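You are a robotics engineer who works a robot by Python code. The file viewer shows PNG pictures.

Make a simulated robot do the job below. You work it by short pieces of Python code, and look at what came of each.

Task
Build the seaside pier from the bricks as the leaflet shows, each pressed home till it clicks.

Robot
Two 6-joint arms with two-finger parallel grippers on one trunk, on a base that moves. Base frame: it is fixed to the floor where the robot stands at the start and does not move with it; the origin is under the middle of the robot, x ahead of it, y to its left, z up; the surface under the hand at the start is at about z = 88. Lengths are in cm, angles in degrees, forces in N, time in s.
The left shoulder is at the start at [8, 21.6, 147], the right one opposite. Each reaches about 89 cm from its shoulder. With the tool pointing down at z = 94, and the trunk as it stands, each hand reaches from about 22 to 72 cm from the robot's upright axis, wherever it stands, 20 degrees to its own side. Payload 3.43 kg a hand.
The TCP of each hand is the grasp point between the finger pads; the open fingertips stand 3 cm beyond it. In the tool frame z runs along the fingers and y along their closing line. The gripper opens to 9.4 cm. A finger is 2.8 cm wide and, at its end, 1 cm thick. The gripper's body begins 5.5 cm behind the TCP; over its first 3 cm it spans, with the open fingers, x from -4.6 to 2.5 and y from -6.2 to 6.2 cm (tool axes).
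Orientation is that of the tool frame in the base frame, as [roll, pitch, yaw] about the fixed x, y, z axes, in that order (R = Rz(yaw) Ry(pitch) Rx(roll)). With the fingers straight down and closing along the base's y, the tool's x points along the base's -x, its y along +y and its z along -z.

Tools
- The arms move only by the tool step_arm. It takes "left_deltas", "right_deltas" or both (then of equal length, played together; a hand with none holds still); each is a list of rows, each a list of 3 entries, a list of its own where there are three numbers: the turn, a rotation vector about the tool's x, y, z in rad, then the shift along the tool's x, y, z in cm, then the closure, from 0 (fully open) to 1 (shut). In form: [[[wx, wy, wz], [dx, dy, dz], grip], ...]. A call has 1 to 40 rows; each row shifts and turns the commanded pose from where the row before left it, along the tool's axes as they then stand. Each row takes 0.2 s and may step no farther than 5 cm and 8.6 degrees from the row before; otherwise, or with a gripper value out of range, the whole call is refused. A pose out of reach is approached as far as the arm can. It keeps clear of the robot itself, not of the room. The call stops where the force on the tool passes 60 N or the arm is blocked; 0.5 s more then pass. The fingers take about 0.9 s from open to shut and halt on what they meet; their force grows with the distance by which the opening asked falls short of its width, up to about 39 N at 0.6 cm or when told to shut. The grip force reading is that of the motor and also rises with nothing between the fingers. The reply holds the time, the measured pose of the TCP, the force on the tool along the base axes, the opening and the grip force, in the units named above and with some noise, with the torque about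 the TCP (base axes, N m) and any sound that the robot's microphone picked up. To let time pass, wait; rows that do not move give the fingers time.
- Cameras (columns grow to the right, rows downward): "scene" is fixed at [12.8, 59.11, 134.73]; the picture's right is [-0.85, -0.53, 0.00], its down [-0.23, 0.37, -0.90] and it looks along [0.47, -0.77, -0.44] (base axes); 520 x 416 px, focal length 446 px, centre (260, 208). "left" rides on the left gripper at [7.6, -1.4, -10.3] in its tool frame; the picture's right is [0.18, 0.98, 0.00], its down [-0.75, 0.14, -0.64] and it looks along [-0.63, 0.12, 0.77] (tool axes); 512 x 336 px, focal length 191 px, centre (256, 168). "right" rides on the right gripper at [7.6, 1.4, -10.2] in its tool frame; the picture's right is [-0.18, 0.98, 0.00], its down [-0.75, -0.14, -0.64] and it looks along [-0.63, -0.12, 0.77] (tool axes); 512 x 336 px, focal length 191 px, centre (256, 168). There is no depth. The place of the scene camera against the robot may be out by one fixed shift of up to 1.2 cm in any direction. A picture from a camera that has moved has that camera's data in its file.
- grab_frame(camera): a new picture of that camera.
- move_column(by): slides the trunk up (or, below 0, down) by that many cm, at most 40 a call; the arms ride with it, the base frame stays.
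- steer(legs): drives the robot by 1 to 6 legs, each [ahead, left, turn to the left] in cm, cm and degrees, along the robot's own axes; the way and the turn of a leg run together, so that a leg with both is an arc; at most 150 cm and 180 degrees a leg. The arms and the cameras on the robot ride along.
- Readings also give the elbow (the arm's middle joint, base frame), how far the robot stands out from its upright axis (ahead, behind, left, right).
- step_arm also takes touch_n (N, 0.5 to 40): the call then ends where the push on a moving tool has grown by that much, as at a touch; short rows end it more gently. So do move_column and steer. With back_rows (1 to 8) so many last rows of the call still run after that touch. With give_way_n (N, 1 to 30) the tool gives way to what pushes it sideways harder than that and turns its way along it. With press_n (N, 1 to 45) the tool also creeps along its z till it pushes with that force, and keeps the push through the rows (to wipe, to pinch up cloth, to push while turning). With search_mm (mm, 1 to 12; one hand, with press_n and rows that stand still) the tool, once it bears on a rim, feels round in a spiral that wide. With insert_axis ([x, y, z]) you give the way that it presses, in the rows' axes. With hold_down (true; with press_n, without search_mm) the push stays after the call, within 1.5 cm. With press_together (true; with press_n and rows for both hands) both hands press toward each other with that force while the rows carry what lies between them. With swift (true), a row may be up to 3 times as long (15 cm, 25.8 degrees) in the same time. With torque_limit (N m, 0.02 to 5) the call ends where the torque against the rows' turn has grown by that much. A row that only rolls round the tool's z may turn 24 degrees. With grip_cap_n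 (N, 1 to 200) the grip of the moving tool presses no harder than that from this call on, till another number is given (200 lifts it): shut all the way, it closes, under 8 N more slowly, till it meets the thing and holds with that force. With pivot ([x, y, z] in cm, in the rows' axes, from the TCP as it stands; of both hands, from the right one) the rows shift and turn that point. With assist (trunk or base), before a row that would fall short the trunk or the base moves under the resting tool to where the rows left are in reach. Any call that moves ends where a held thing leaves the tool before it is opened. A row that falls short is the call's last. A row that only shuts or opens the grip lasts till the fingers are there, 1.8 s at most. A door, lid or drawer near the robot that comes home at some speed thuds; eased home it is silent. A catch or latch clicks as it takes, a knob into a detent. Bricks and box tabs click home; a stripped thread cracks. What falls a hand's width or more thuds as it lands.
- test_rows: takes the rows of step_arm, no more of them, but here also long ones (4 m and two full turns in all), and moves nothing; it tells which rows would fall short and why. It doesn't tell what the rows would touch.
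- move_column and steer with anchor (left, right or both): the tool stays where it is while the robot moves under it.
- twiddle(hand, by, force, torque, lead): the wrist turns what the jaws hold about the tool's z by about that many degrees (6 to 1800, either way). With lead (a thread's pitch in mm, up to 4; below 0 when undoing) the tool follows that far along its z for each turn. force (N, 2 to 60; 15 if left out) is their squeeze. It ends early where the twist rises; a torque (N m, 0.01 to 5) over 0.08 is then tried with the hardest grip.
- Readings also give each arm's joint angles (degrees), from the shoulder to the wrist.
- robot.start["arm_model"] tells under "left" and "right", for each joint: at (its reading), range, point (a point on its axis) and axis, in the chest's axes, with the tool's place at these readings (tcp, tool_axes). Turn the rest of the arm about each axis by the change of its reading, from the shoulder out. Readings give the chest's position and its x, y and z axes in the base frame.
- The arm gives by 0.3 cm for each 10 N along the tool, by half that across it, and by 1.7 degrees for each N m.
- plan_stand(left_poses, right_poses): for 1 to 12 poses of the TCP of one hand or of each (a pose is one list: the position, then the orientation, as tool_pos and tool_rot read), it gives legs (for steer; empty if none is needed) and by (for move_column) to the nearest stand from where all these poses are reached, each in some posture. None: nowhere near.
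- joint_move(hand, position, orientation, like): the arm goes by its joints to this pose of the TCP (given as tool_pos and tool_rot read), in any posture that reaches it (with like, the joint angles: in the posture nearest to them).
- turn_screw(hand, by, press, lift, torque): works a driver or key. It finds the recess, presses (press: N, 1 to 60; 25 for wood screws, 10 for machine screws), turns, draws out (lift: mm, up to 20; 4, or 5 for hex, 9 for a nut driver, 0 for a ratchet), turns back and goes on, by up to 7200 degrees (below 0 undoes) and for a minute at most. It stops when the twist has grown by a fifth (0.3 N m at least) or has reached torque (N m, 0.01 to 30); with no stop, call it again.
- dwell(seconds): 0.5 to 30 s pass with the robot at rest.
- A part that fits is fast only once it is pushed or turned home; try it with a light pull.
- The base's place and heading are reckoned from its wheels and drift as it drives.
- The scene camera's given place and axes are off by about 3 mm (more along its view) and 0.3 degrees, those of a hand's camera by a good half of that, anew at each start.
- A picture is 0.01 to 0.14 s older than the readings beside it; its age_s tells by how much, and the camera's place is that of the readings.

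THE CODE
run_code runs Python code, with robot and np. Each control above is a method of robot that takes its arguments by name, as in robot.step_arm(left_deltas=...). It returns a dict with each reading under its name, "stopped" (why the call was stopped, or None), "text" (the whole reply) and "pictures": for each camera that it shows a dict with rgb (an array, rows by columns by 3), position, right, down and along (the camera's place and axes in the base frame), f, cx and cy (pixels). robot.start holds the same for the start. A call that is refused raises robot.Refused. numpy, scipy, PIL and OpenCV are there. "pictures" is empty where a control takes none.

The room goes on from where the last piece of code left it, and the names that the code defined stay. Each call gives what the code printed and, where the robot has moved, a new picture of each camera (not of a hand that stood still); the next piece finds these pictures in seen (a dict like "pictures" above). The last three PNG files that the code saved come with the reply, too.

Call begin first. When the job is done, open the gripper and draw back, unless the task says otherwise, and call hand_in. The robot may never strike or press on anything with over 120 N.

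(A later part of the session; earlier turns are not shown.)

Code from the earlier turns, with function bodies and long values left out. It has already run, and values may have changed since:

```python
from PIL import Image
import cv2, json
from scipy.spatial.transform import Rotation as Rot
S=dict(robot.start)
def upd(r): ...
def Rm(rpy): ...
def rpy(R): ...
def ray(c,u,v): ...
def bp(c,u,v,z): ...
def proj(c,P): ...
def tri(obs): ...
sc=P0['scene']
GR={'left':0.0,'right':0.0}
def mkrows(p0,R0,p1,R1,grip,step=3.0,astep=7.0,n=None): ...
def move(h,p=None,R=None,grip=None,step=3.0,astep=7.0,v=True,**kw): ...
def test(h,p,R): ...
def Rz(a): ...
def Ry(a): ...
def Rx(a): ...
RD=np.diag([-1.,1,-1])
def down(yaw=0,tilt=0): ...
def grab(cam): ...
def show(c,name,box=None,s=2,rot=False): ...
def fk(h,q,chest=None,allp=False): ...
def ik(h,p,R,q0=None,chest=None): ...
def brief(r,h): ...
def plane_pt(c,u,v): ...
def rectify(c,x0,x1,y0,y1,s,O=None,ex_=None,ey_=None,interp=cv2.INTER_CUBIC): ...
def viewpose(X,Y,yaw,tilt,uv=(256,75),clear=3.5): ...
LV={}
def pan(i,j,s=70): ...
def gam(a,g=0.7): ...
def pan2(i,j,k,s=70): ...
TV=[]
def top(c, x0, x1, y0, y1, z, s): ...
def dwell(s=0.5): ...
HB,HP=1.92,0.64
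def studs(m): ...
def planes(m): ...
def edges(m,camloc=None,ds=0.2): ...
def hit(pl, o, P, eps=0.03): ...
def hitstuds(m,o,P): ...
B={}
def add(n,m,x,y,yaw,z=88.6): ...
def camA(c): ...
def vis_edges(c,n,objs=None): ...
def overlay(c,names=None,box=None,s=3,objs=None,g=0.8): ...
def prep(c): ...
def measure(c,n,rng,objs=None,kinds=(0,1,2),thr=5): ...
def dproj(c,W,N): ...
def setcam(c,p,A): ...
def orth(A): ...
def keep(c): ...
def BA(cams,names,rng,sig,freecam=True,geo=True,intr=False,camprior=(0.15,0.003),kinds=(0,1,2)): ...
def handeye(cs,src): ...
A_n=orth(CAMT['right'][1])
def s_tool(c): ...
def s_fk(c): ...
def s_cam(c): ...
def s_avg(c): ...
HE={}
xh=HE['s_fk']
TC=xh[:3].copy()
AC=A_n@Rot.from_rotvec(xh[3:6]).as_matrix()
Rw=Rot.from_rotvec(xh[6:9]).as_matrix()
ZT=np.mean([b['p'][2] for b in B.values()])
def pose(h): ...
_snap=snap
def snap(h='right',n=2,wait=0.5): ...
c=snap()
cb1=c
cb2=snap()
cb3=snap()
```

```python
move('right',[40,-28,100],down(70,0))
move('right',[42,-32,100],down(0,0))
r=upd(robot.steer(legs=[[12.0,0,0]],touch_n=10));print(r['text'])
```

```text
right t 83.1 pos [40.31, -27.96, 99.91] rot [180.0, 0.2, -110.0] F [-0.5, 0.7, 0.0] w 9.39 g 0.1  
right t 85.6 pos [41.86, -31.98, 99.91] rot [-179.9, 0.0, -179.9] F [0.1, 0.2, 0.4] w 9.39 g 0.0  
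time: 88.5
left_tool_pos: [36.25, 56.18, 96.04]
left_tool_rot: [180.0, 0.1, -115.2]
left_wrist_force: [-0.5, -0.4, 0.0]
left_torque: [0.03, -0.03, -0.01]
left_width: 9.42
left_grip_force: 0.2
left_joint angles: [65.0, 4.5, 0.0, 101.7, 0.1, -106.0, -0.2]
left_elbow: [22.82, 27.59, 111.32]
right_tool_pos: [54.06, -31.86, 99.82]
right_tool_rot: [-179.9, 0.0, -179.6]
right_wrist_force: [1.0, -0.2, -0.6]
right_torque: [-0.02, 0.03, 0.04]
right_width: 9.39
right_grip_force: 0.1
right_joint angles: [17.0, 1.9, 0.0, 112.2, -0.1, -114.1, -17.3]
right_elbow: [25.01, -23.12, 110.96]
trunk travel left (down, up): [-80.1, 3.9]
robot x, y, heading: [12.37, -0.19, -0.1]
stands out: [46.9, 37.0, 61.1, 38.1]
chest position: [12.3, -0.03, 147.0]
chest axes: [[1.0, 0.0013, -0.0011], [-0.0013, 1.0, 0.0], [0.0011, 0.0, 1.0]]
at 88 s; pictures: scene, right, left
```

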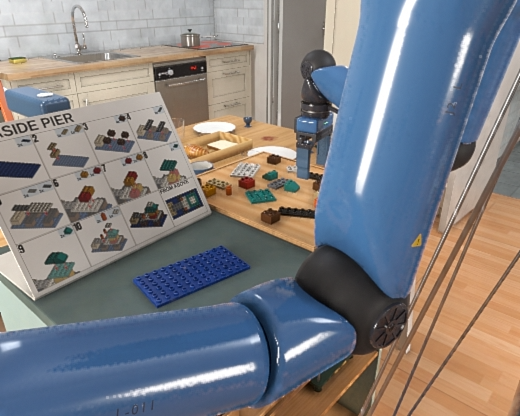

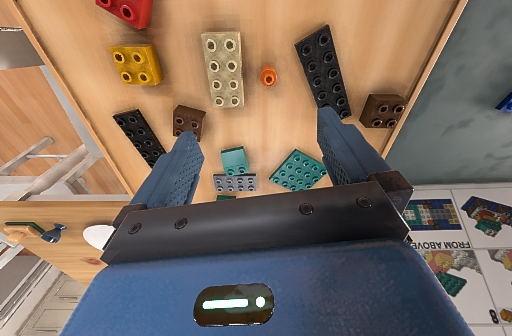

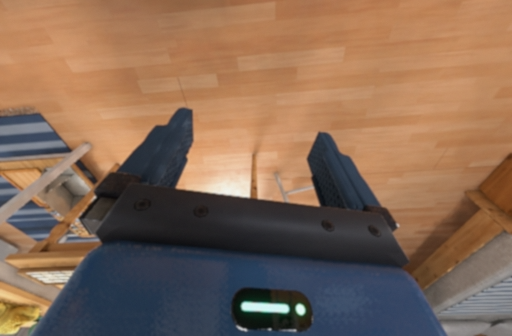

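```python
def fit(cams,names,objs=None,rngs=(3,2,1.5,1.25,1.25),sig=(1,1,1,0.0001,0.0001,0.1),frame=None,center=None,kinds=None,v=True):
    """rigid fit of a group; sig = prior sigmas (cm, rad) for shift and turn along the axes of frame"""
    objs=B if objs is None else objs;F=np.eye(3) if frame is None else frame;tot=np.zeros(6);wp=1/np.array(sig,float)**2
    for rng in rngs:
        cen=np.mean([objs[n]['p'] for n in names],0) if center is None else center+F@tot[:3]
        H=np.zeros((6,6));g=np.zeros(6);res=[];nt=0
        for c in cams:
            for n in names:
                m=measure(c,n,rng,objs,kinds or((0,2) if rng>2 else (0,1,2)))
                if m is None: continue
                nt+=m['ntot']
                if len(m['P'])==0: continue
                Jw=dproj(c,m['W'],m['N']);J=np.c_[Jw@F,np.cross(m['W']-cen,Jw)@F]
                w=m['w']/(1+(m['off']/(0.5 if rng<=2 else rng/2))**2);H+=J.T@(J*w[:,None]);g+=J.T@(w*m['off']);res.append(m['off'])
        x=np.linalg.solve(H+np.diag(wp),g-wp*tot);tot+=x;dR=Rot.from_rotvec(F@x[3:]).as_matrix()
        for n in names: b=objs[n];b['p']=dR@(b['p']-cen)+cen+F@x[:3];b['R']=dR@b['R']
    res=np.concatenate(res) if res else np.array([9.]);q=float((abs(res)<0.5).sum()/max(nt,1))
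    if v: print('fit',names if len(names)<4 else len(names),'d',tot[:3],np.degrees(tot[3:]),'n',len(res),'med',round(float(np.median(abs(res))),2),'inl',round(q,2))
    return tot,q
c1=snap()
move('right',[64,-34,100],down(0,0),v=False);c2=snap()
move('left',[26,57,96],down(80,0),v=False)
for c in(c1,c2):
    import copy
    O=copy.deepcopy(B);fit([c],list(B),O,rngs=(4,3,2,1.5,1.25))
fit([c1,c2],list(B),rngs=(4,3,2,1.5,1.25))
ZT=B['teal']['p'][2];print(ZT)
PV=[]
for p,y in[([60,-4,98],-18),([60,8,97],-18),([62,13,97],-18)]:
    move('right',p,down(y,0));PV.append(snap())
M={'base':dict(m=(12,6,HP,'box'),p=np.array([59.6,6.6,88.25]),R=Rz(-108.2))}
fit(PV,['base'],M,rngs=(6,5,4,3,2,1.5,1.25,1.25));print(M['base']['p'],rpy(M['base']['R']))
for c in PV:
    O=copy.deepcopy(M);fit([c],['base'],O,rngs=(2,1.5,1.25))
Image.fromarray(overlay(PV[1],objs=M,box=(0,0,512,220),g=.6)).save('a.png')
```

```text
fit 20 d [ 0.11 -0.   -0.1 ] [ 0. -0. -0.] n 2452 med 0.21 inl 0.77
fit 20 d [ 0.14  0.01 -0.1 ] [-0. -0.  0.] n 2326 med 0.19 inl 0.83
fit 20 d [ 0.13  0.01 -0.1 ] [ 0.   -0.    0.02] n 4765 med 0.21 inl 0.79
88.86707353398945
right t 95.0 pos [59.99, -3.7, 97.96] rot [-179.9, 0.4, 162.1] F [0.6, 0.1, 0.4] w 9.39 g 0.0  
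right t 96.8 pos [60.25, 7.73, 97.05] rot [180.0, 0.0, 162.2] F [0.1, -0.1, 1.1] w 9.39 g 0.0  
right t 98.3 pos [62.23, 13.0, 97.03] rot [-179.7, -0.3, 161.7] F [-0.5, -0.7, 0.0] w 9.39 g 0.1  
fit ['base'] d [-0.19 -0.03 -0.06] [-0.    0.   -2.14] n 4587 med 0.32 inl 0.65
[59.41  6.57 88.19] [  -0.     -0.   -110.34]
fit ['base'] d [ 0.03  0.05 -0.09] [-0.   -0.    0.04] n 1346 med 0.17 inl 0.93
fit ['base'] d [ 0.04 -0.01 -0.11] [-0.   -0.   -0.04] n 1593 med 0.17 inl 0.87
fit ['base'] d [-0.02 -0.14 -0.11] [ 0.   -0.   -0.06] n 1715 med 0.21 inl 0.84
at 99 s; pictures: scene, right, left, a.png
```

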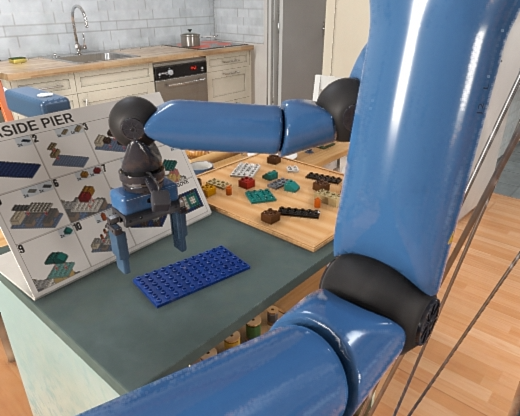

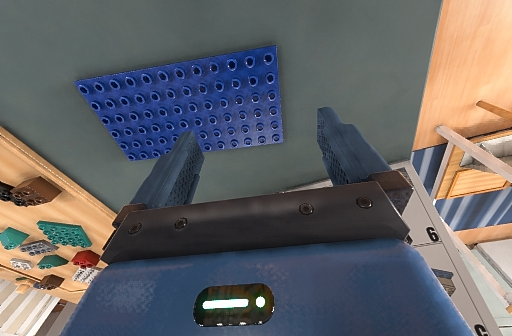

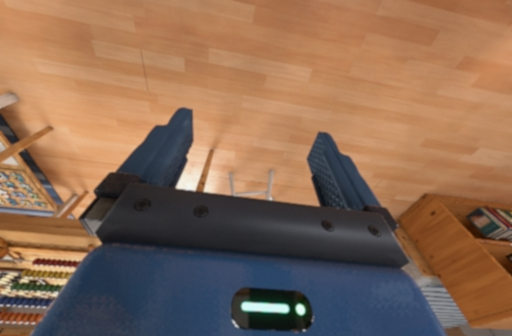

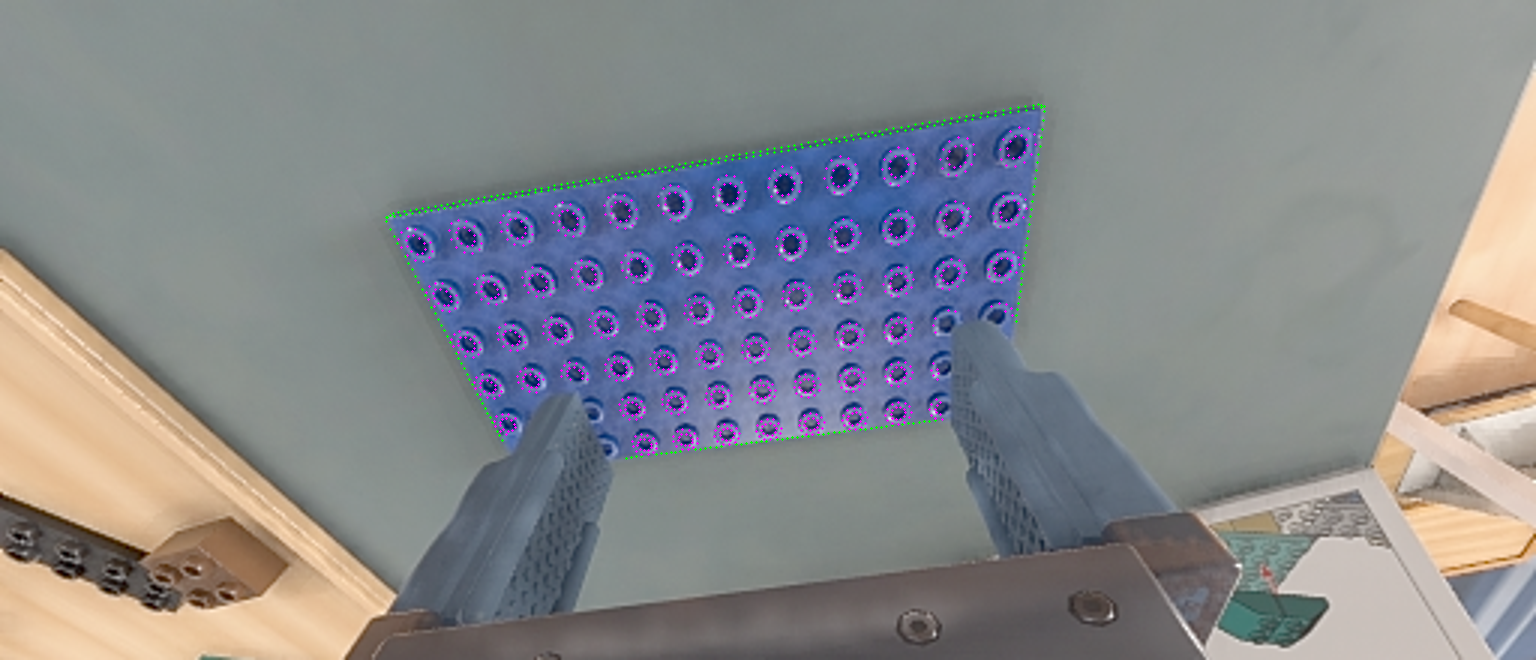

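```python
M['base']['p'][2]=88.08
def gripval(w): return float(np.clip(1-w/9.4,0,1))
def setgrip(g,h='right',**kw):
    GR[h]=g;r=upd(robot.step_arm(**{h+'_deltas':[[[0,0,0],[0,0,0],float(g)]]},**kw));return r
def go(p,R,h='right',tol=0.04,it=3,v=False,**kw):
    p=np.array(p,float)
    for i in range(it):
        r=move(h,p,R,v=False,**kw)
        if r['stopped'] or 'reach' in r['text']: brief(r,h);raise RuntimeError('move problem')
        dwell(.5);p1,R1=pose(h);e=p1-p;a=np.degrees(Rot.from_matrix(R1@R.T).as_rotvec())
        if v: print(' err',e,a)
        if np.linalg.norm(e)<tol and np.linalg.norm(a)<0.2: break
    return e,a
def boxpts(x,y,z): return np.array([[a,b,c] for a in x for b in y for c in z],float)
def fingerboxes(w):
    out=[]
    for s in(1,-1):
        out.append(boxpts((-1.4,1.4),(s*w/2,s*(w/2+1.0)),(0,2.6)));out[-1]=np.r_[out[-1],boxpts((-1.1,1.1),(s*w/2,s*(w/2+.9)),(3,))]
        out.append(boxpts((-1.5,1.5),(s*w/2,s*(w/2+1.7)),(-5.5,0.2)))
    return out
TCAM=dict(position=TC,right=AC[:,0],down=AC[:,1],along=AC[:,2],f=190.6,cx=256.,cy=168.)
def gmask(w,dil=5):
    mk=np.zeros((336,512),np.uint8)
    for b in fingerboxes(w): cv2.fillConvexPoly(mk,cv2.convexHull(np.round(proj(TCAM,b)-.5).astype(np.int32)),1)
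    cv2.fillPoly(mk,[np.array([(0,336),(55,330),(97,258),(110,218),(128,209),(378,180),(416,188),(412,240),(470,336)])],1)
    return cv2.dilate(mk,np.ones((dil,dil),np.uint8)) if dil>1 else mk
def maskview(c,s=3):
    im=np.array(Image.fromarray(gam(c['rgb'])).resize((512*s,336*s),Image.BICUBIC));mk=cv2.resize(gmask(c['w'],1),None,fx=s,fy=s,interpolation=cv2.INTER_NEAREST)
    cv2.drawContours(im,cv2.findContours(mk,cv2.RETR_LIST,cv2.CHAIN_APPROX_NONE)[0],-1,(0,255,0),1);return im[70*s:230*s]
go([50,-6,94],down(-20),v=True)
ca=snap();setgrip(gripval(4.2));cb=snap();print(S['right_width']);setgrip(1.0);cc=snap();print(S['right_width'],S['right_grip_force'])
Image.fromarray(np.vstack([maskview(ca),maskview(cb),maskview(cc)])).save('a.png')
```

```text
err [-0.27 -0.04 -0.2 ] [ 0.1  -0.21  0.07]
 err [ 0.02 -0.02 -0.08] [ 0.08 -0.2  -0.03]
 err [ 0.08  0.02 -0.02] [-0.15  0.25 -0.03]
4.22
0.01 28.0
at 108 s; pictures: scene, right, a.png
```

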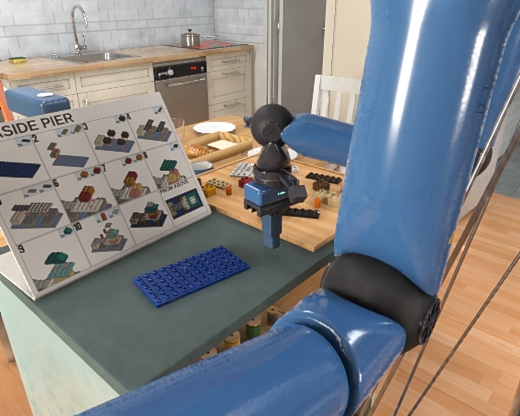

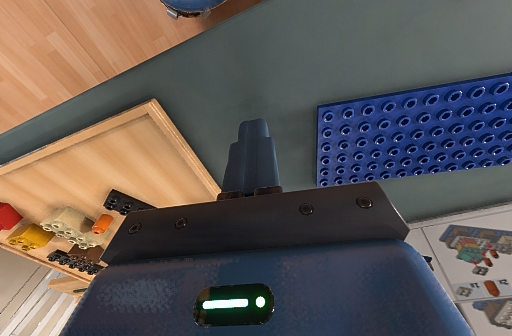

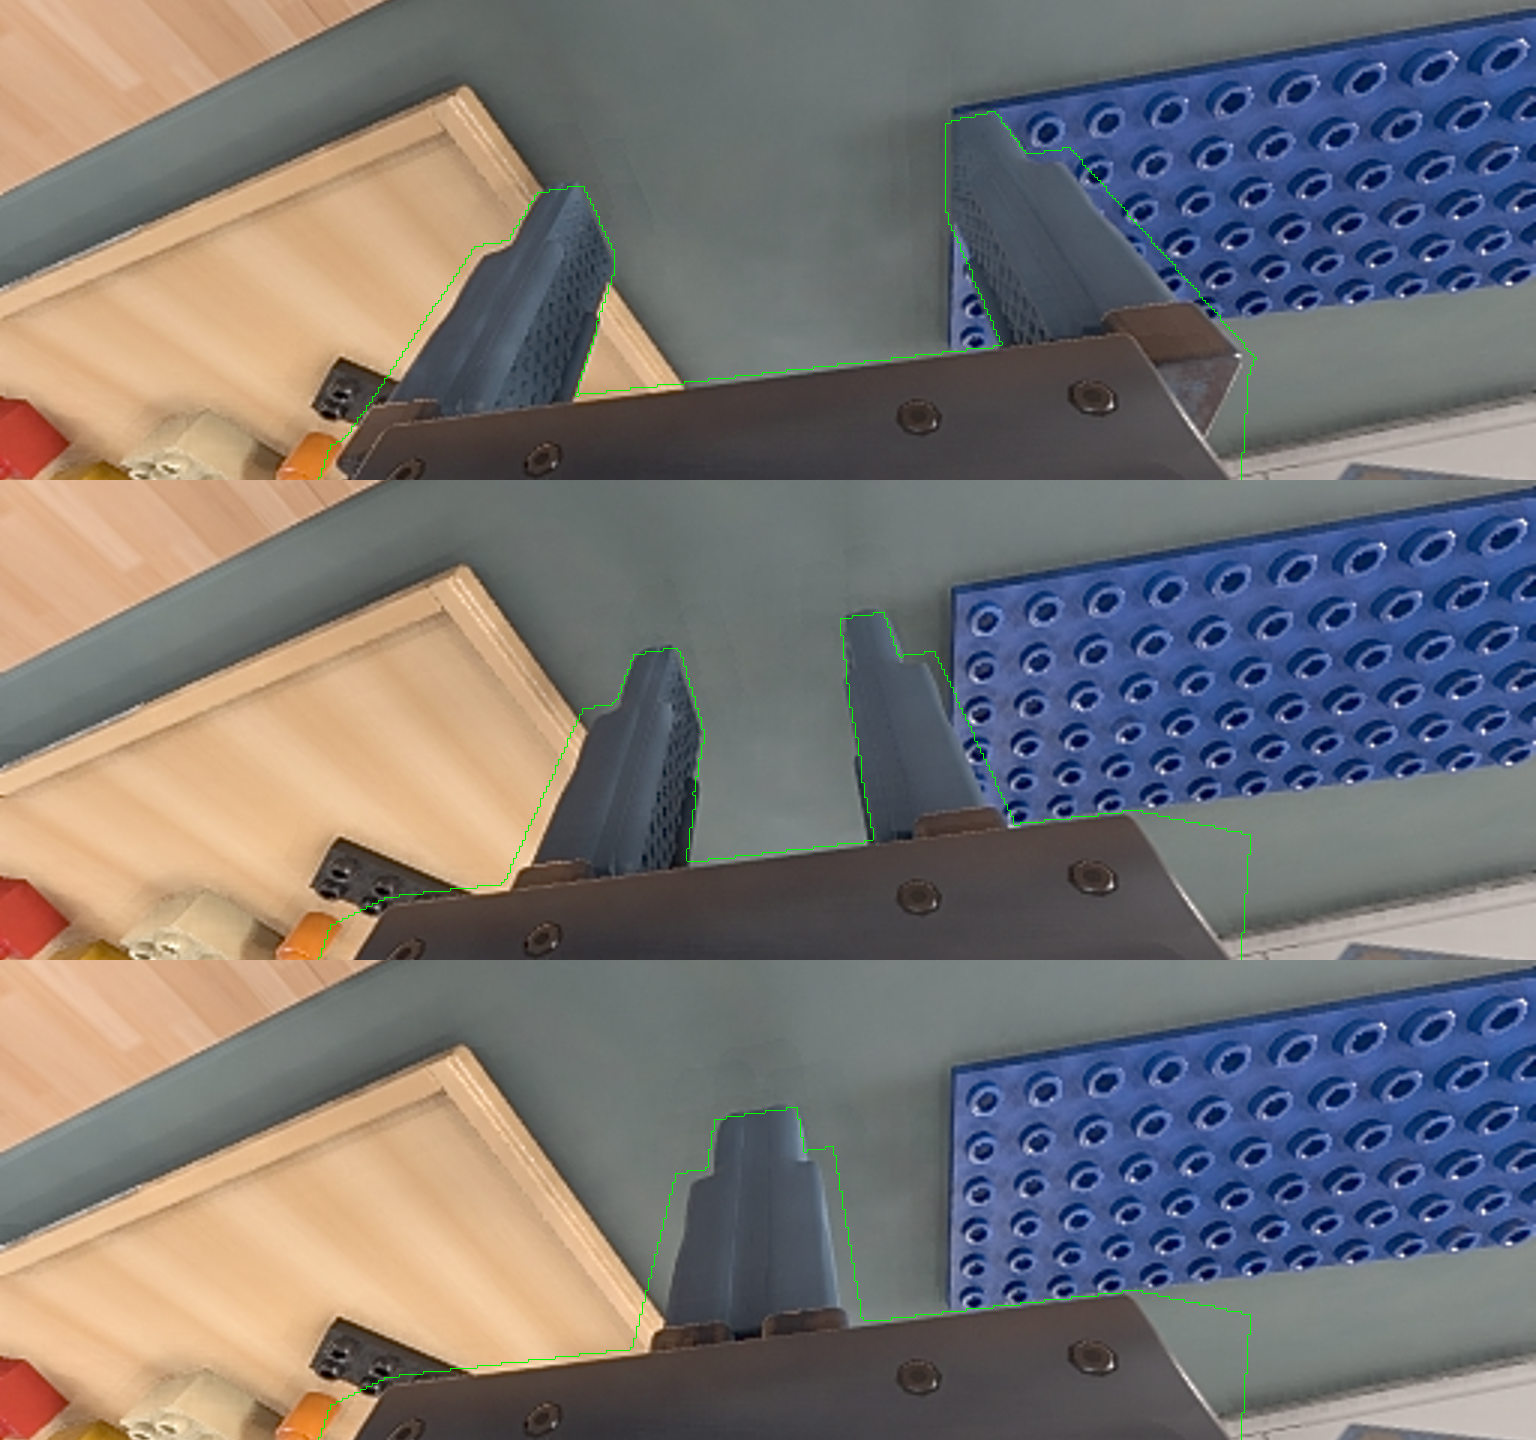

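```python
_snap2=snap
def snap(h='right',n=2,wait=0.5):
    c=_snap2(h,n,wait)
    if h=='right': c['mask']=gmask(c['w'])
    return c
def rel(d,n=1,h='right',**kw):
    p,R=pose(h);row=[[0,0,0],list(map(float,R.T@np.array(d,float)/n)),float(GR[h])]
    return upd(robot.step_arm(**{h+'_deltas':[row]*n},**kw))
def st(h='right'):
    p,R=pose(h);print('fk',np.round(p,3).tolist(),'rd',S[h+'_tool_pos'],'rot',rpy(R),'F',S[h+'_wrist_force'],'T',S[h+'_torque'],'w',S[h+'_width'],S[h+'_grip_force'])
go([50,-6,91.8],down(-20),v=True);st()
r=rel([0,0,-1.2],12,touch_n=3);brief(r,'right');dwell();st()
for d in(-0.1,-0.1,0.1,0.1,0.1,0.1):
    r=rel([0,0,d]);dwell();st()
rel([0,0,3],2)
```

```text
err [-0.07 -0.06 -0.07] [ 0.03 -0.1  -0.03]
 err [-0.08  0.07 -0.01] [ 0.04 -0.11 -0.03]
 err [0.08 0.02 0.06] [-0.05  0.07  0.27]
fk [50.076, -5.984, 91.862] rd [50.06, -6.11, 91.66] rot [-179.93   -0.05  160.27] F [-0.7, -0.3, -0.1] T [-0.02, 0.0, 0.01] w 0.01 27.9
right t 113.6 pos [50.04, -6.14, 91.03] rot [-179.8, -0.1, 160.3] F [-0.2, -0.5, 1.3] w 0.01 g 27.7 STOP stopped in row 10 (right hand): the force on the tool changed by as much as was asked; the commanded pose now lies on the row's line, as far along as the tool got stopped in row 10 (right hand): the force on the tool changed by as much as was asked; the commanded pose now lies on the row's line, as far along as the tool got
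fk [50.073, -5.992, 91.082] rd [50.04, -6.14, 91.03] rot [-179.85   -0.11  160.27] F [-0.3, -0.3, 0.6] T [0.01, -0.05, 0.02] w 0.01 27.6
fk [50.051, -5.998, 91.08] rd [50.03, -6.13, 91.03] rot [-179.8    -0.04  160.25] F [1.2, -3.2, 3.9] T [0.0, -0.02, -0.01] w 0.01 27.8
fk [50.112, -5.947, 91.108] rd [50.03, -6.13, 91.03] rot [-179.9     0.04  160.26] F [0.4, -4.4, 9.0] T [-0.05, 0.04, 0.05] w 0.01 27.8
fk [50.136, -5.964, 91.104] rd [50.03, -6.13, 91.03] rot [-179.88    0.05  160.27] F [-0.3, -2.1, 5.9] T [-0.03, 0.06, 0.01] w 0.01 27.4
fk [50.019, -5.874, 91.082] rd [50.09, -5.99, 91.0] rot [-179.85   -0.11  160.28] F [-0.6, 0.1, 0.7] T [0.01, 0.03, 0.0] w 0.01 27.8
fk [50.076, -5.85, 91.193] rd [50.04, -5.97, 91.11] rot [-179.85   -0.12  160.27] F [-0.4, -0.8, 0.6] T [0.01, 0.01, -0.01] w 0.01 27.4
fk [50.125, -5.957, 91.36] rd [50.29, -6.05, 91.25] rot [-179.85   -0.12  160.27] F [0.5, 0.2, -0.2] T [0.01, 0.0, -0.01] w 0.01 27.6
at 121 s; pictures: scene, right
```

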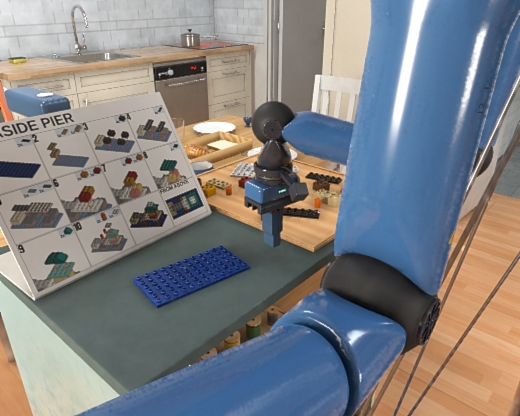

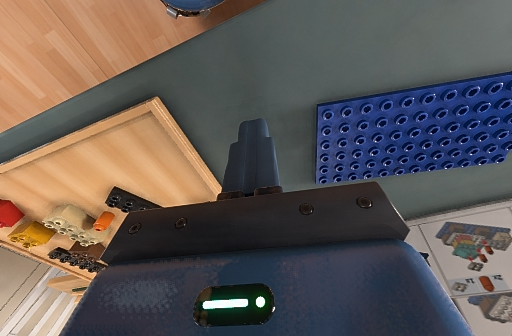

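```python
setgrip(0.0)
sh=np.array([0.26,0.04,0.14])  # old picture frame -> present frame (approx)
print('rim top outer corner near-left',tri([(cb1,645/3,260/3),(cb2,665/3,555/3),(cb3,457/3,260/3)]))
for c,pp in[(cb1,[(600,238)]),(TV[4],[(462,250),(425,230)]),(TV[2],[(615,528),(1262,432)])]:
    for u,v in pp: print(bp(c,u/3,v/3,88.8),bp(c,u/3,v/3,89.7))
LVs=LV[(0,3)][0]
show(LV[(0,3)][0],'a.png',(0,0,512,240),3);show(LV[(2,3)][0],'b.png',(0,0,512,240),3);show(TV[1],'c.png',(0,0,512,240),3)
```

```text
rim top outer corner near-left [ 44.01 -12.31  89.01]
[ 45.37 -13.24  88.8 ] [ 45.07 -13.43  89.7 ]
[ 38.36 -49.69  88.8 ] [ 38.28 -49.17  89.7 ]
[ 37.36 -50.46  88.8 ] [ 37.33 -49.9   89.7 ]
[ 84.03 -58.17  88.8 ] [ 83.02 -57.41  89.7 ]
[ 90.73 -19.55  88.8 ] [ 89.45 -20.33  89.7 ]
at 122 s; pictures: scene, right, a.png, b.png, c.png
```

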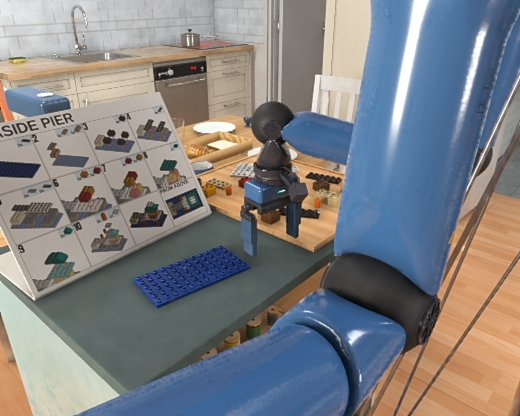

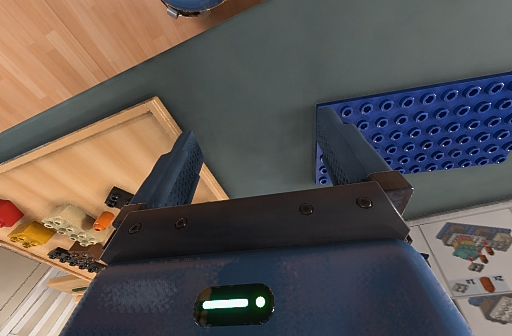

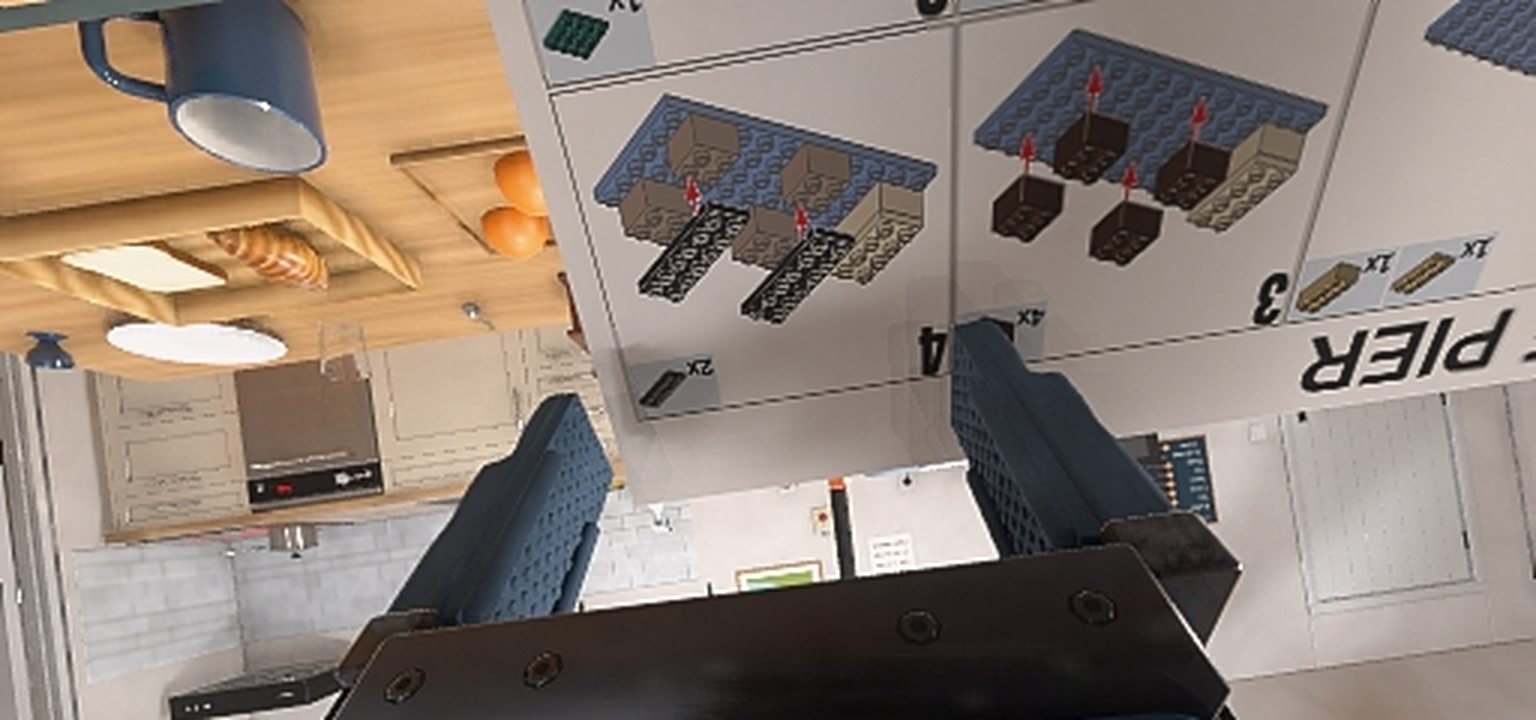

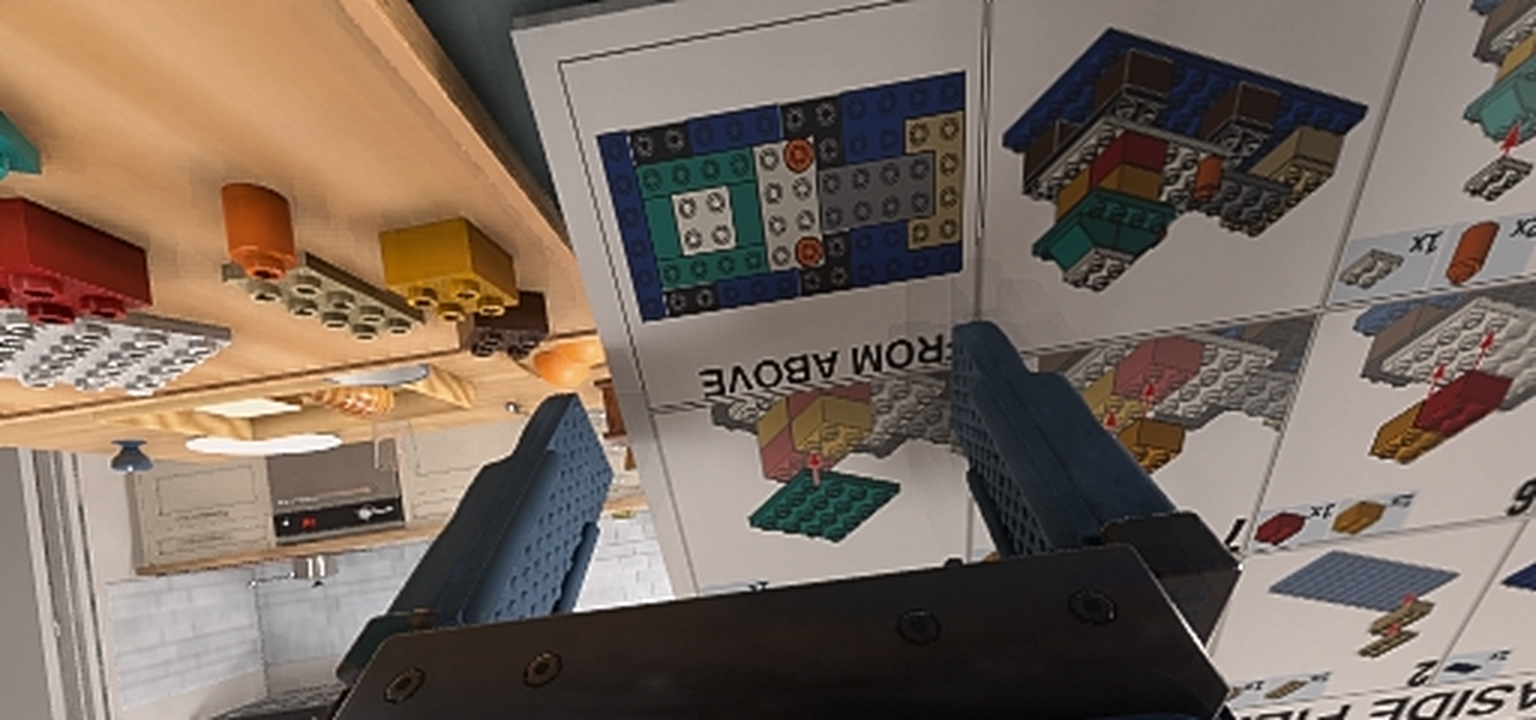

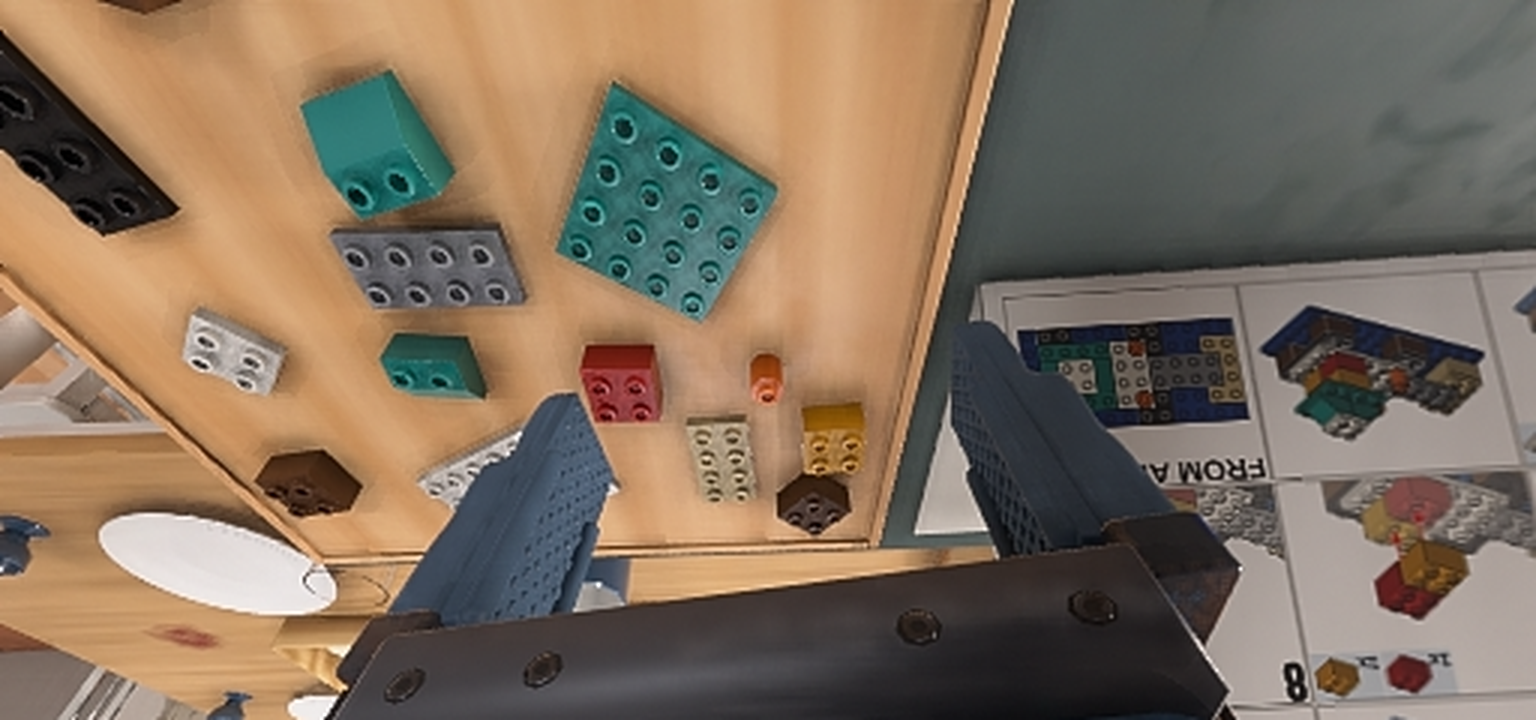

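```python
LB=tri([(LV[(2,3)][0],512/3,33/3),(TV[1],980/3,283/3)]);LT=tri([(LV[(0,3)][0],636/3,505/3),(sc,160,91.5)]);print(LB,LT,plane_pt(LV[(0,3)][0],636/3,505/3),bp(TV[1],915/3,533/3,88.2))
TRAY=np.array([[45.3,-13.2],[38.5,-49.7],[83.3,-57.6],[90.0,-20.6]])+[.2,0]
def poly(b):
    nx,ny,h,k=b['m'];a,c_=nx*.8,ny*.8
    pts=np.array([[-a,-c_],[a,-c_],[a,c_],[-a,c_]]) if k!='round' else np.array([[.8*np.cos(t),.8*np.sin(t)] for t in np.arange(12)*np.pi/6])
    return (pts@b['R'][:2,:2].T+b['p'][:2]).astype(np.float32)
def dens(pl,n=16): return np.concatenate([a+np.linspace(0,1,n)[:,None]*(b-a) for a,b in zip(pl,np.roll(pl,-1,0))])
def pdist(A,Bp): return min(min(-cv2.pointPolygonTest(Bp,(float(x),float(y)),True) for x,y in dens(A)),min(-cv2.pointPolygonTest(A,(float(x),float(y)),True) for x,y in Bp))
def clearance(n,yaw,w,objs=None,off=0):
    objs=B if objs is None else objs;R=down(yaw)[:2,:2];c0=objs[n]['p'][:2];best=(99,'')
    for s in(1,-1):
        f=(np.array([[-1.4+off,s*w/2],[1.4+off,s*w/2],[1.4+off,s*(w/2+1)],[-1.4+off,s*(w/2+1)]])@R.T+c0).astype(np.float32)
        for k,b in objs.items():
            if k!=n and np.linalg.norm(b['p'][:2]-c0)<16: best=min(best,(round(pdist(f,poly(b)),2),k))
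        best=min(best,(round(min(cv2.pointPolygonTest(TRAY.astype(np.float32),(float(x),float(y)),True) for x,y in f),2),'rim'))
    return best
def wrap(a): return (a+180)%360-180
for n,b in B.items():
    y0=rpy(b['R'])[2];nx,ny,h,k=b['m'];out=[]
    for d in((0,90) if k!='round' else (0,45,90,135)):
        wd=(ny if d==0 else nx)*1.6
        if wd<8 and not(k=='slope' and d==90): out.append((round(wrap(y0+d)),round(wd,1),clearance(n,y0+d,wd+1.0)))
    print(n,b['p'][:2],round(np.hypot(b['p'][0]-20.3,b['p'][1]+21.6),1),out)
```

```text
[ 71.46 -15.19  88.57] [ 87.2  -17.45 114.21] [ 87.51 -17.6  114.27] [ 90.35 -17.59  88.2 ]
teal [ 66.13 -27.69] 46.2 [(48, 6.4, (1.03, 're2')), (138, 6.4, (2.1, 'gray'))]
gray [ 66.17 -37.34] 48.5 [(80, 3.2, (-0.46, 'sl1')), (170, 6.4, (0.39, 'teal'))]
tanP [ 79.73 -28.72] 59.9 [(-7, 3.2, (1.24, 'br4')), (83, 6.4, (1.03, 're2'))]
white46 [ 79.03 -40.69] 61.8 [(108, 6.4, (1.97, 'sl2'))]
white22 [ 68.1  -48.55] 54.9 [(36, 3.2, (2.64, 'blackB')), (126, 3.2, (2.36, 'blackB'))]
blackA [ 53.81 -24.42] 33.6 [(19, 3.2, (2.17, 'or1'))]
blackB [ 57.71 -46.94] 45.2 [(2, 3.2, (1.72, 'br2'))]
tanB [ 50.76 -34.31] 33.0 [(-9, 3.2, (0.29, 'or1')), (81, 6.4, (1.49, 'br2'))]
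br1 [ 57.76 -18.37] 37.6 [(-11, 3.2, (-0.19, 'blackA')), (79, 3.2, (1.6, 'rim'))]
br2 [ 55.35 -40.03] 39.6 [(-27, 3.2, (1.74, 'tanB')), (63, 3.2, (1.03, 'tanB'))]
br3 [ 75.97 -51.41] 63.1 [(-2, 3.2, (1.53, 'rim')), (88, 3.2, (2.77, 'white22'))]
br4 [ 83.78 -24.11] 63.5 [(40, 3.2, (0.51, 'ye2')), (130, 3.2, (0.23, 'tanP'))]
ye1 [ 48.6  -42.37] 35.1 [(-12, 3.2, (1.55, 're1')), (78, 3.2, (-0.2, 're1'))]
ye2 [ 78.6  -22.45] 58.3 [(-6, 3.2, (0.54, 'rim')), (84, 3.2, (-0.04, 'br4'))]
re1 [ 43.89 -40.51] 30.2 [(-41, 3.2, (0.66, 'rim')), (49, 3.2, (0.0, 'ye1'))]
re2 [ 72.86 -31.84] 53.5 [(-11, 3.2, (1.64, 'tanP')), (79, 3.2, (1.13, 'tanP'))]
or1 [ 51.82 -30.25] 32.7 [(0, 1.6, (0.08, 'tanB')), (45, 1.6, (0.09, 'tanB')), (90, 1.6, (0.83, 'tanB')), (135, 1.6, (-0.11, 'tanB'))]
or2 [ 73.94 -25.16] 53.8 [(0, 1.6, (1.31, 'tanP')), (45, 1.6, (0.8, 'tanP')), (90, 1.6, (0.53, 'tanP')), (135, 1.6, (0.67, 'ye2'))]
sl1 [ 61.73 -36.19] 43.9 [(-176, 3.2, (0.88, 'gray'))]
sl2 [ 70.64 -40.03] 53.6 [(-16, 3.2, (1.71, 'white46'))]
at 122 s; pictures: none, as the robot has not moved
```

```python
TIP=3.0
def yawof(R): return float(np.degrees(np.arctan2(R[1,0],R[0,0])))
def tyaw(R): return float(np.degrees(np.arctan2(-R[0,1],R[1,1])))
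def near(y,ref,per=90): return ref+(y-ref+per/2)%per-per/2
def travel(p,yaw,z=99,tilt=0):
    """rise, cross at height z, then come down to p"""
    p0,R0=pose('right');p=np.array(p,float)
    def mv(a,R):
        r=move('right',a,R,v=False)
        if r['stopped'] or 'reach' in r['text']: brief(r,'right');raise RuntimeError('travel problem')
    if p0[2]<z-0.3: mv([p0[0],p0[1],z],R0)
    y0=tyaw(R0);n=int(abs(yaw-y0)//150)+1;a=pose('right')[0];b=np.array([p[0],p[1],max(z,p[2])])
    for i in range(1,n+1): mv(a+(b-a)*i/n,down(y0+(yaw-y0)*i/n,tilt))
    return go(p,down(yaw,tilt),it=1)
CUR={}
def gwidth(n,yaw):
    b=B[n];d=abs(wrap(near(yawof(b['R']),yaw)-yawof(b['R'])));return 1.6*(b['m'][1] if d<45 or d>135 else b['m'][0])
def hover(n,yaw,tiph=None,extra=1.0,z=99,off=0):
    b=B[n];rnd=b['m'][3]=='round'
    if tiph is None: tiph=0.75 if b['m'][2]>1 else 0.08
    if not rnd: yaw=near(yawof(b['R']),yaw)
    w=gwidth(n,yaw);GR['right']=gripval(w+extra)
    travel([*b['p'][:2],ZT+2.9+TIP],yaw,z);c=snap()
    nb=[k for k in B if np.linalg.norm(B[k]['p']-b['p'])<13]
    fit([c],nb,rngs=(3,2,1.5),v=False) if len(nb)>1 and False else None
    fit([c],[n],rngs=(3,2,1.5,1.25),sig=(1,1,.03,1e-4,1e-4,1e-4 if rnd else .1))
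    if not rnd: yaw=near(yawof(b['R']),yaw)
    CUR.clear();CUR.update(n=n,yaw=yaw,w=w,tiph=tiph,off=off);print(n,b['p'],'yaw',round(yaw,1),'w',w,'clear',clearance(n,yaw,w+extra,off=off))
    Image.fromarray(overlay(c,box=(130,40,390,210),s=4)).save('a.png');return c
c=hover('tanB',81)
```

```text
fit ['tanB'] d [-0.08  0.15  0.03] [ 0.   -0.    0.13] n 302 med 0.28 inl 0.78
tanB [ 50.68 -34.16  88.89] yaw 80.8 w 6.4 clear (1.64, 'br2')
at 128 s; pictures: scene, right, a.png
```

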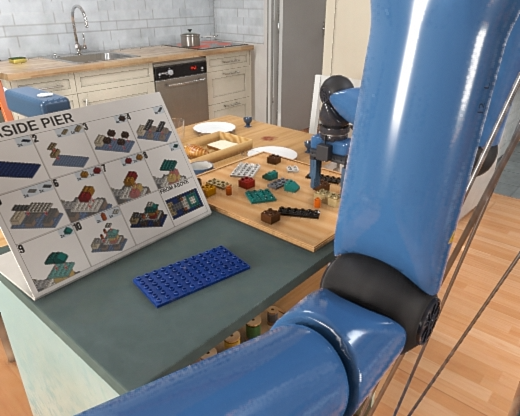

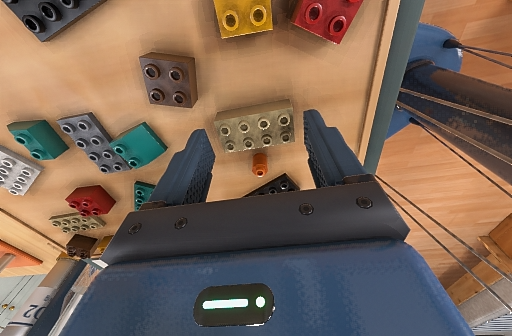

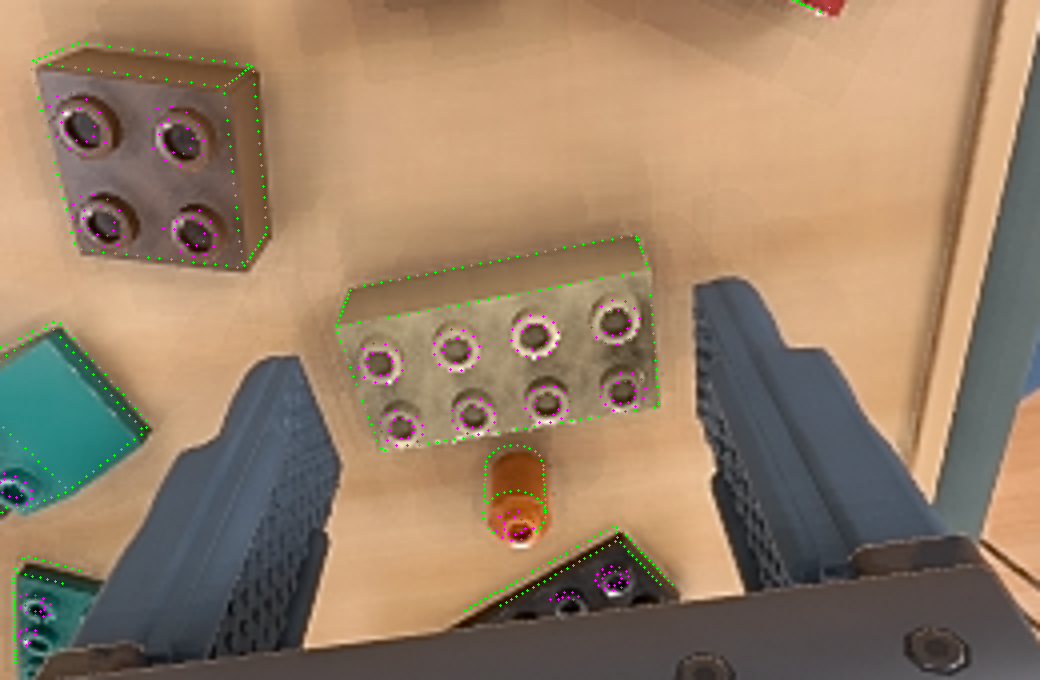

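```python
print(S['chest position'],S['chest axes'])
def inhand(c=None,sig=(.3,.3,.03,.01,.01,.03),rngs=(3,2,1.5,1.25),v=True):
    c=c or snap();p,R=c['tool'];n=CUR['n']
    O={n:dict(m=CUR['m'],p=p+R@CUR['t'],R=R@CUR['Rr'])}
    if CUR['m'][3]=='round': sig=tuple(sig[:5])+(1e-4,)
    tot,q=fit([c],[n],O,rngs=rngs,sig=sig,frame=R,v=v)
    CUR['t']=R.T@(O[n]['p']-p);CUR['Rr']=R.T@O[n]['R'];CUR['q']=q
    e=Rot.from_matrix(RD@CUR['Rr']).as_euler('xyz',degrees=True)
    if v: print('in hand t',np.round(CUR['t'],3).tolist(),'rot',e)
    return c,O
def grasp(lift=2.5):
    n,yaw=CUR['n'],CUR['yaw'];b=B[n];R=down(yaw);xy=b['p'][:2]+R[:2,0]*CUR['off']
    go([*xy,ZT+2.6+TIP],R,it=1)
    go([*xy,ZT+CUR['tiph']+TIP+0.3],R,it=1,touch_n=6,step=1.0)
    c=snap(wait=0);fit([c],[n],rngs=(2,1.5,1.25),sig=(1,1,.03,1e-4,1e-4,1e-4 if b['m'][3]=='round' else .1))
    if b['m'][3]!='round': R=down(near(yawof(b['R']),yaw))
    xy=b['p'][:2]+R[:2,0]*CUR['off']
    e,a=go([*xy,ZT+CUR['tiph']+TIP],R,it=2,tol=0.08);print('grasp err',e,a,S['right_wrist_force'])
    p,R=pose('right');CUR.update(m=b['m'],t=R.T@(np.r_[b['p'][:2],ZT]-p),Rr=R.T@b['R']);CUR['t'][1]=0
    r=setgrip(1.0);brief(r,'right');dwell();st()
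    rel([0,0,lift],3);CUR['orig']=B.pop(n)
    c,O=inhand();Image.fromarray(overlay(c,objs=O,box=(170,70,350,210),s=6)).save('a.png');st()
grasp()
```

```text
[12.16, 0.08, 147.01] [[1.0, 0.0013, -0.0001], [-0.0013, 1.0, 0.0], [0.0001, 0.0, 1.0]]
fit ['tanB'] d [-0.    0.    0.04] [ 0.   -0.   -0.11] n 282 med 0.28 inl 0.76
grasp err [-0.   -0.   -0.01] [-0.17 -0.16 -0.14] [0.7, -0.5, 0.7]
right t 134.2 pos [50.62, -34.23, 92.48] rot [-179.8, -0.2, -99.4] F [0.0, -0.3, -0.9] w 6.26 g 38.8  
fk [50.699, -34.109, 92.61] rd [50.62, -34.23, 92.48] rot [-179.81   -0.14  -99.35] F [-0.2, -0.7, -0.4] T [-0.01, -0.03, -0.01] w 6.26 39.6
fit ['tanB'] d [-0.05 -0.   -0.03] [ 0.08 -0.04  0.16] n 203 med 0.33 inl 0.59
in hand t [-0.065, -0.005, 3.716] rot [  0.19   0.11 -90.02]
fk [50.678, -33.913, 95.054] rd [50.74, -34.06, 95.01] rot [-179.81   -0.14  -99.46] F [-0.2, 0.8, -0.3] T [0.0, 0.0, 0.0] w 6.26 38.9
at 136 s; pictures: scene, right, a.png
```

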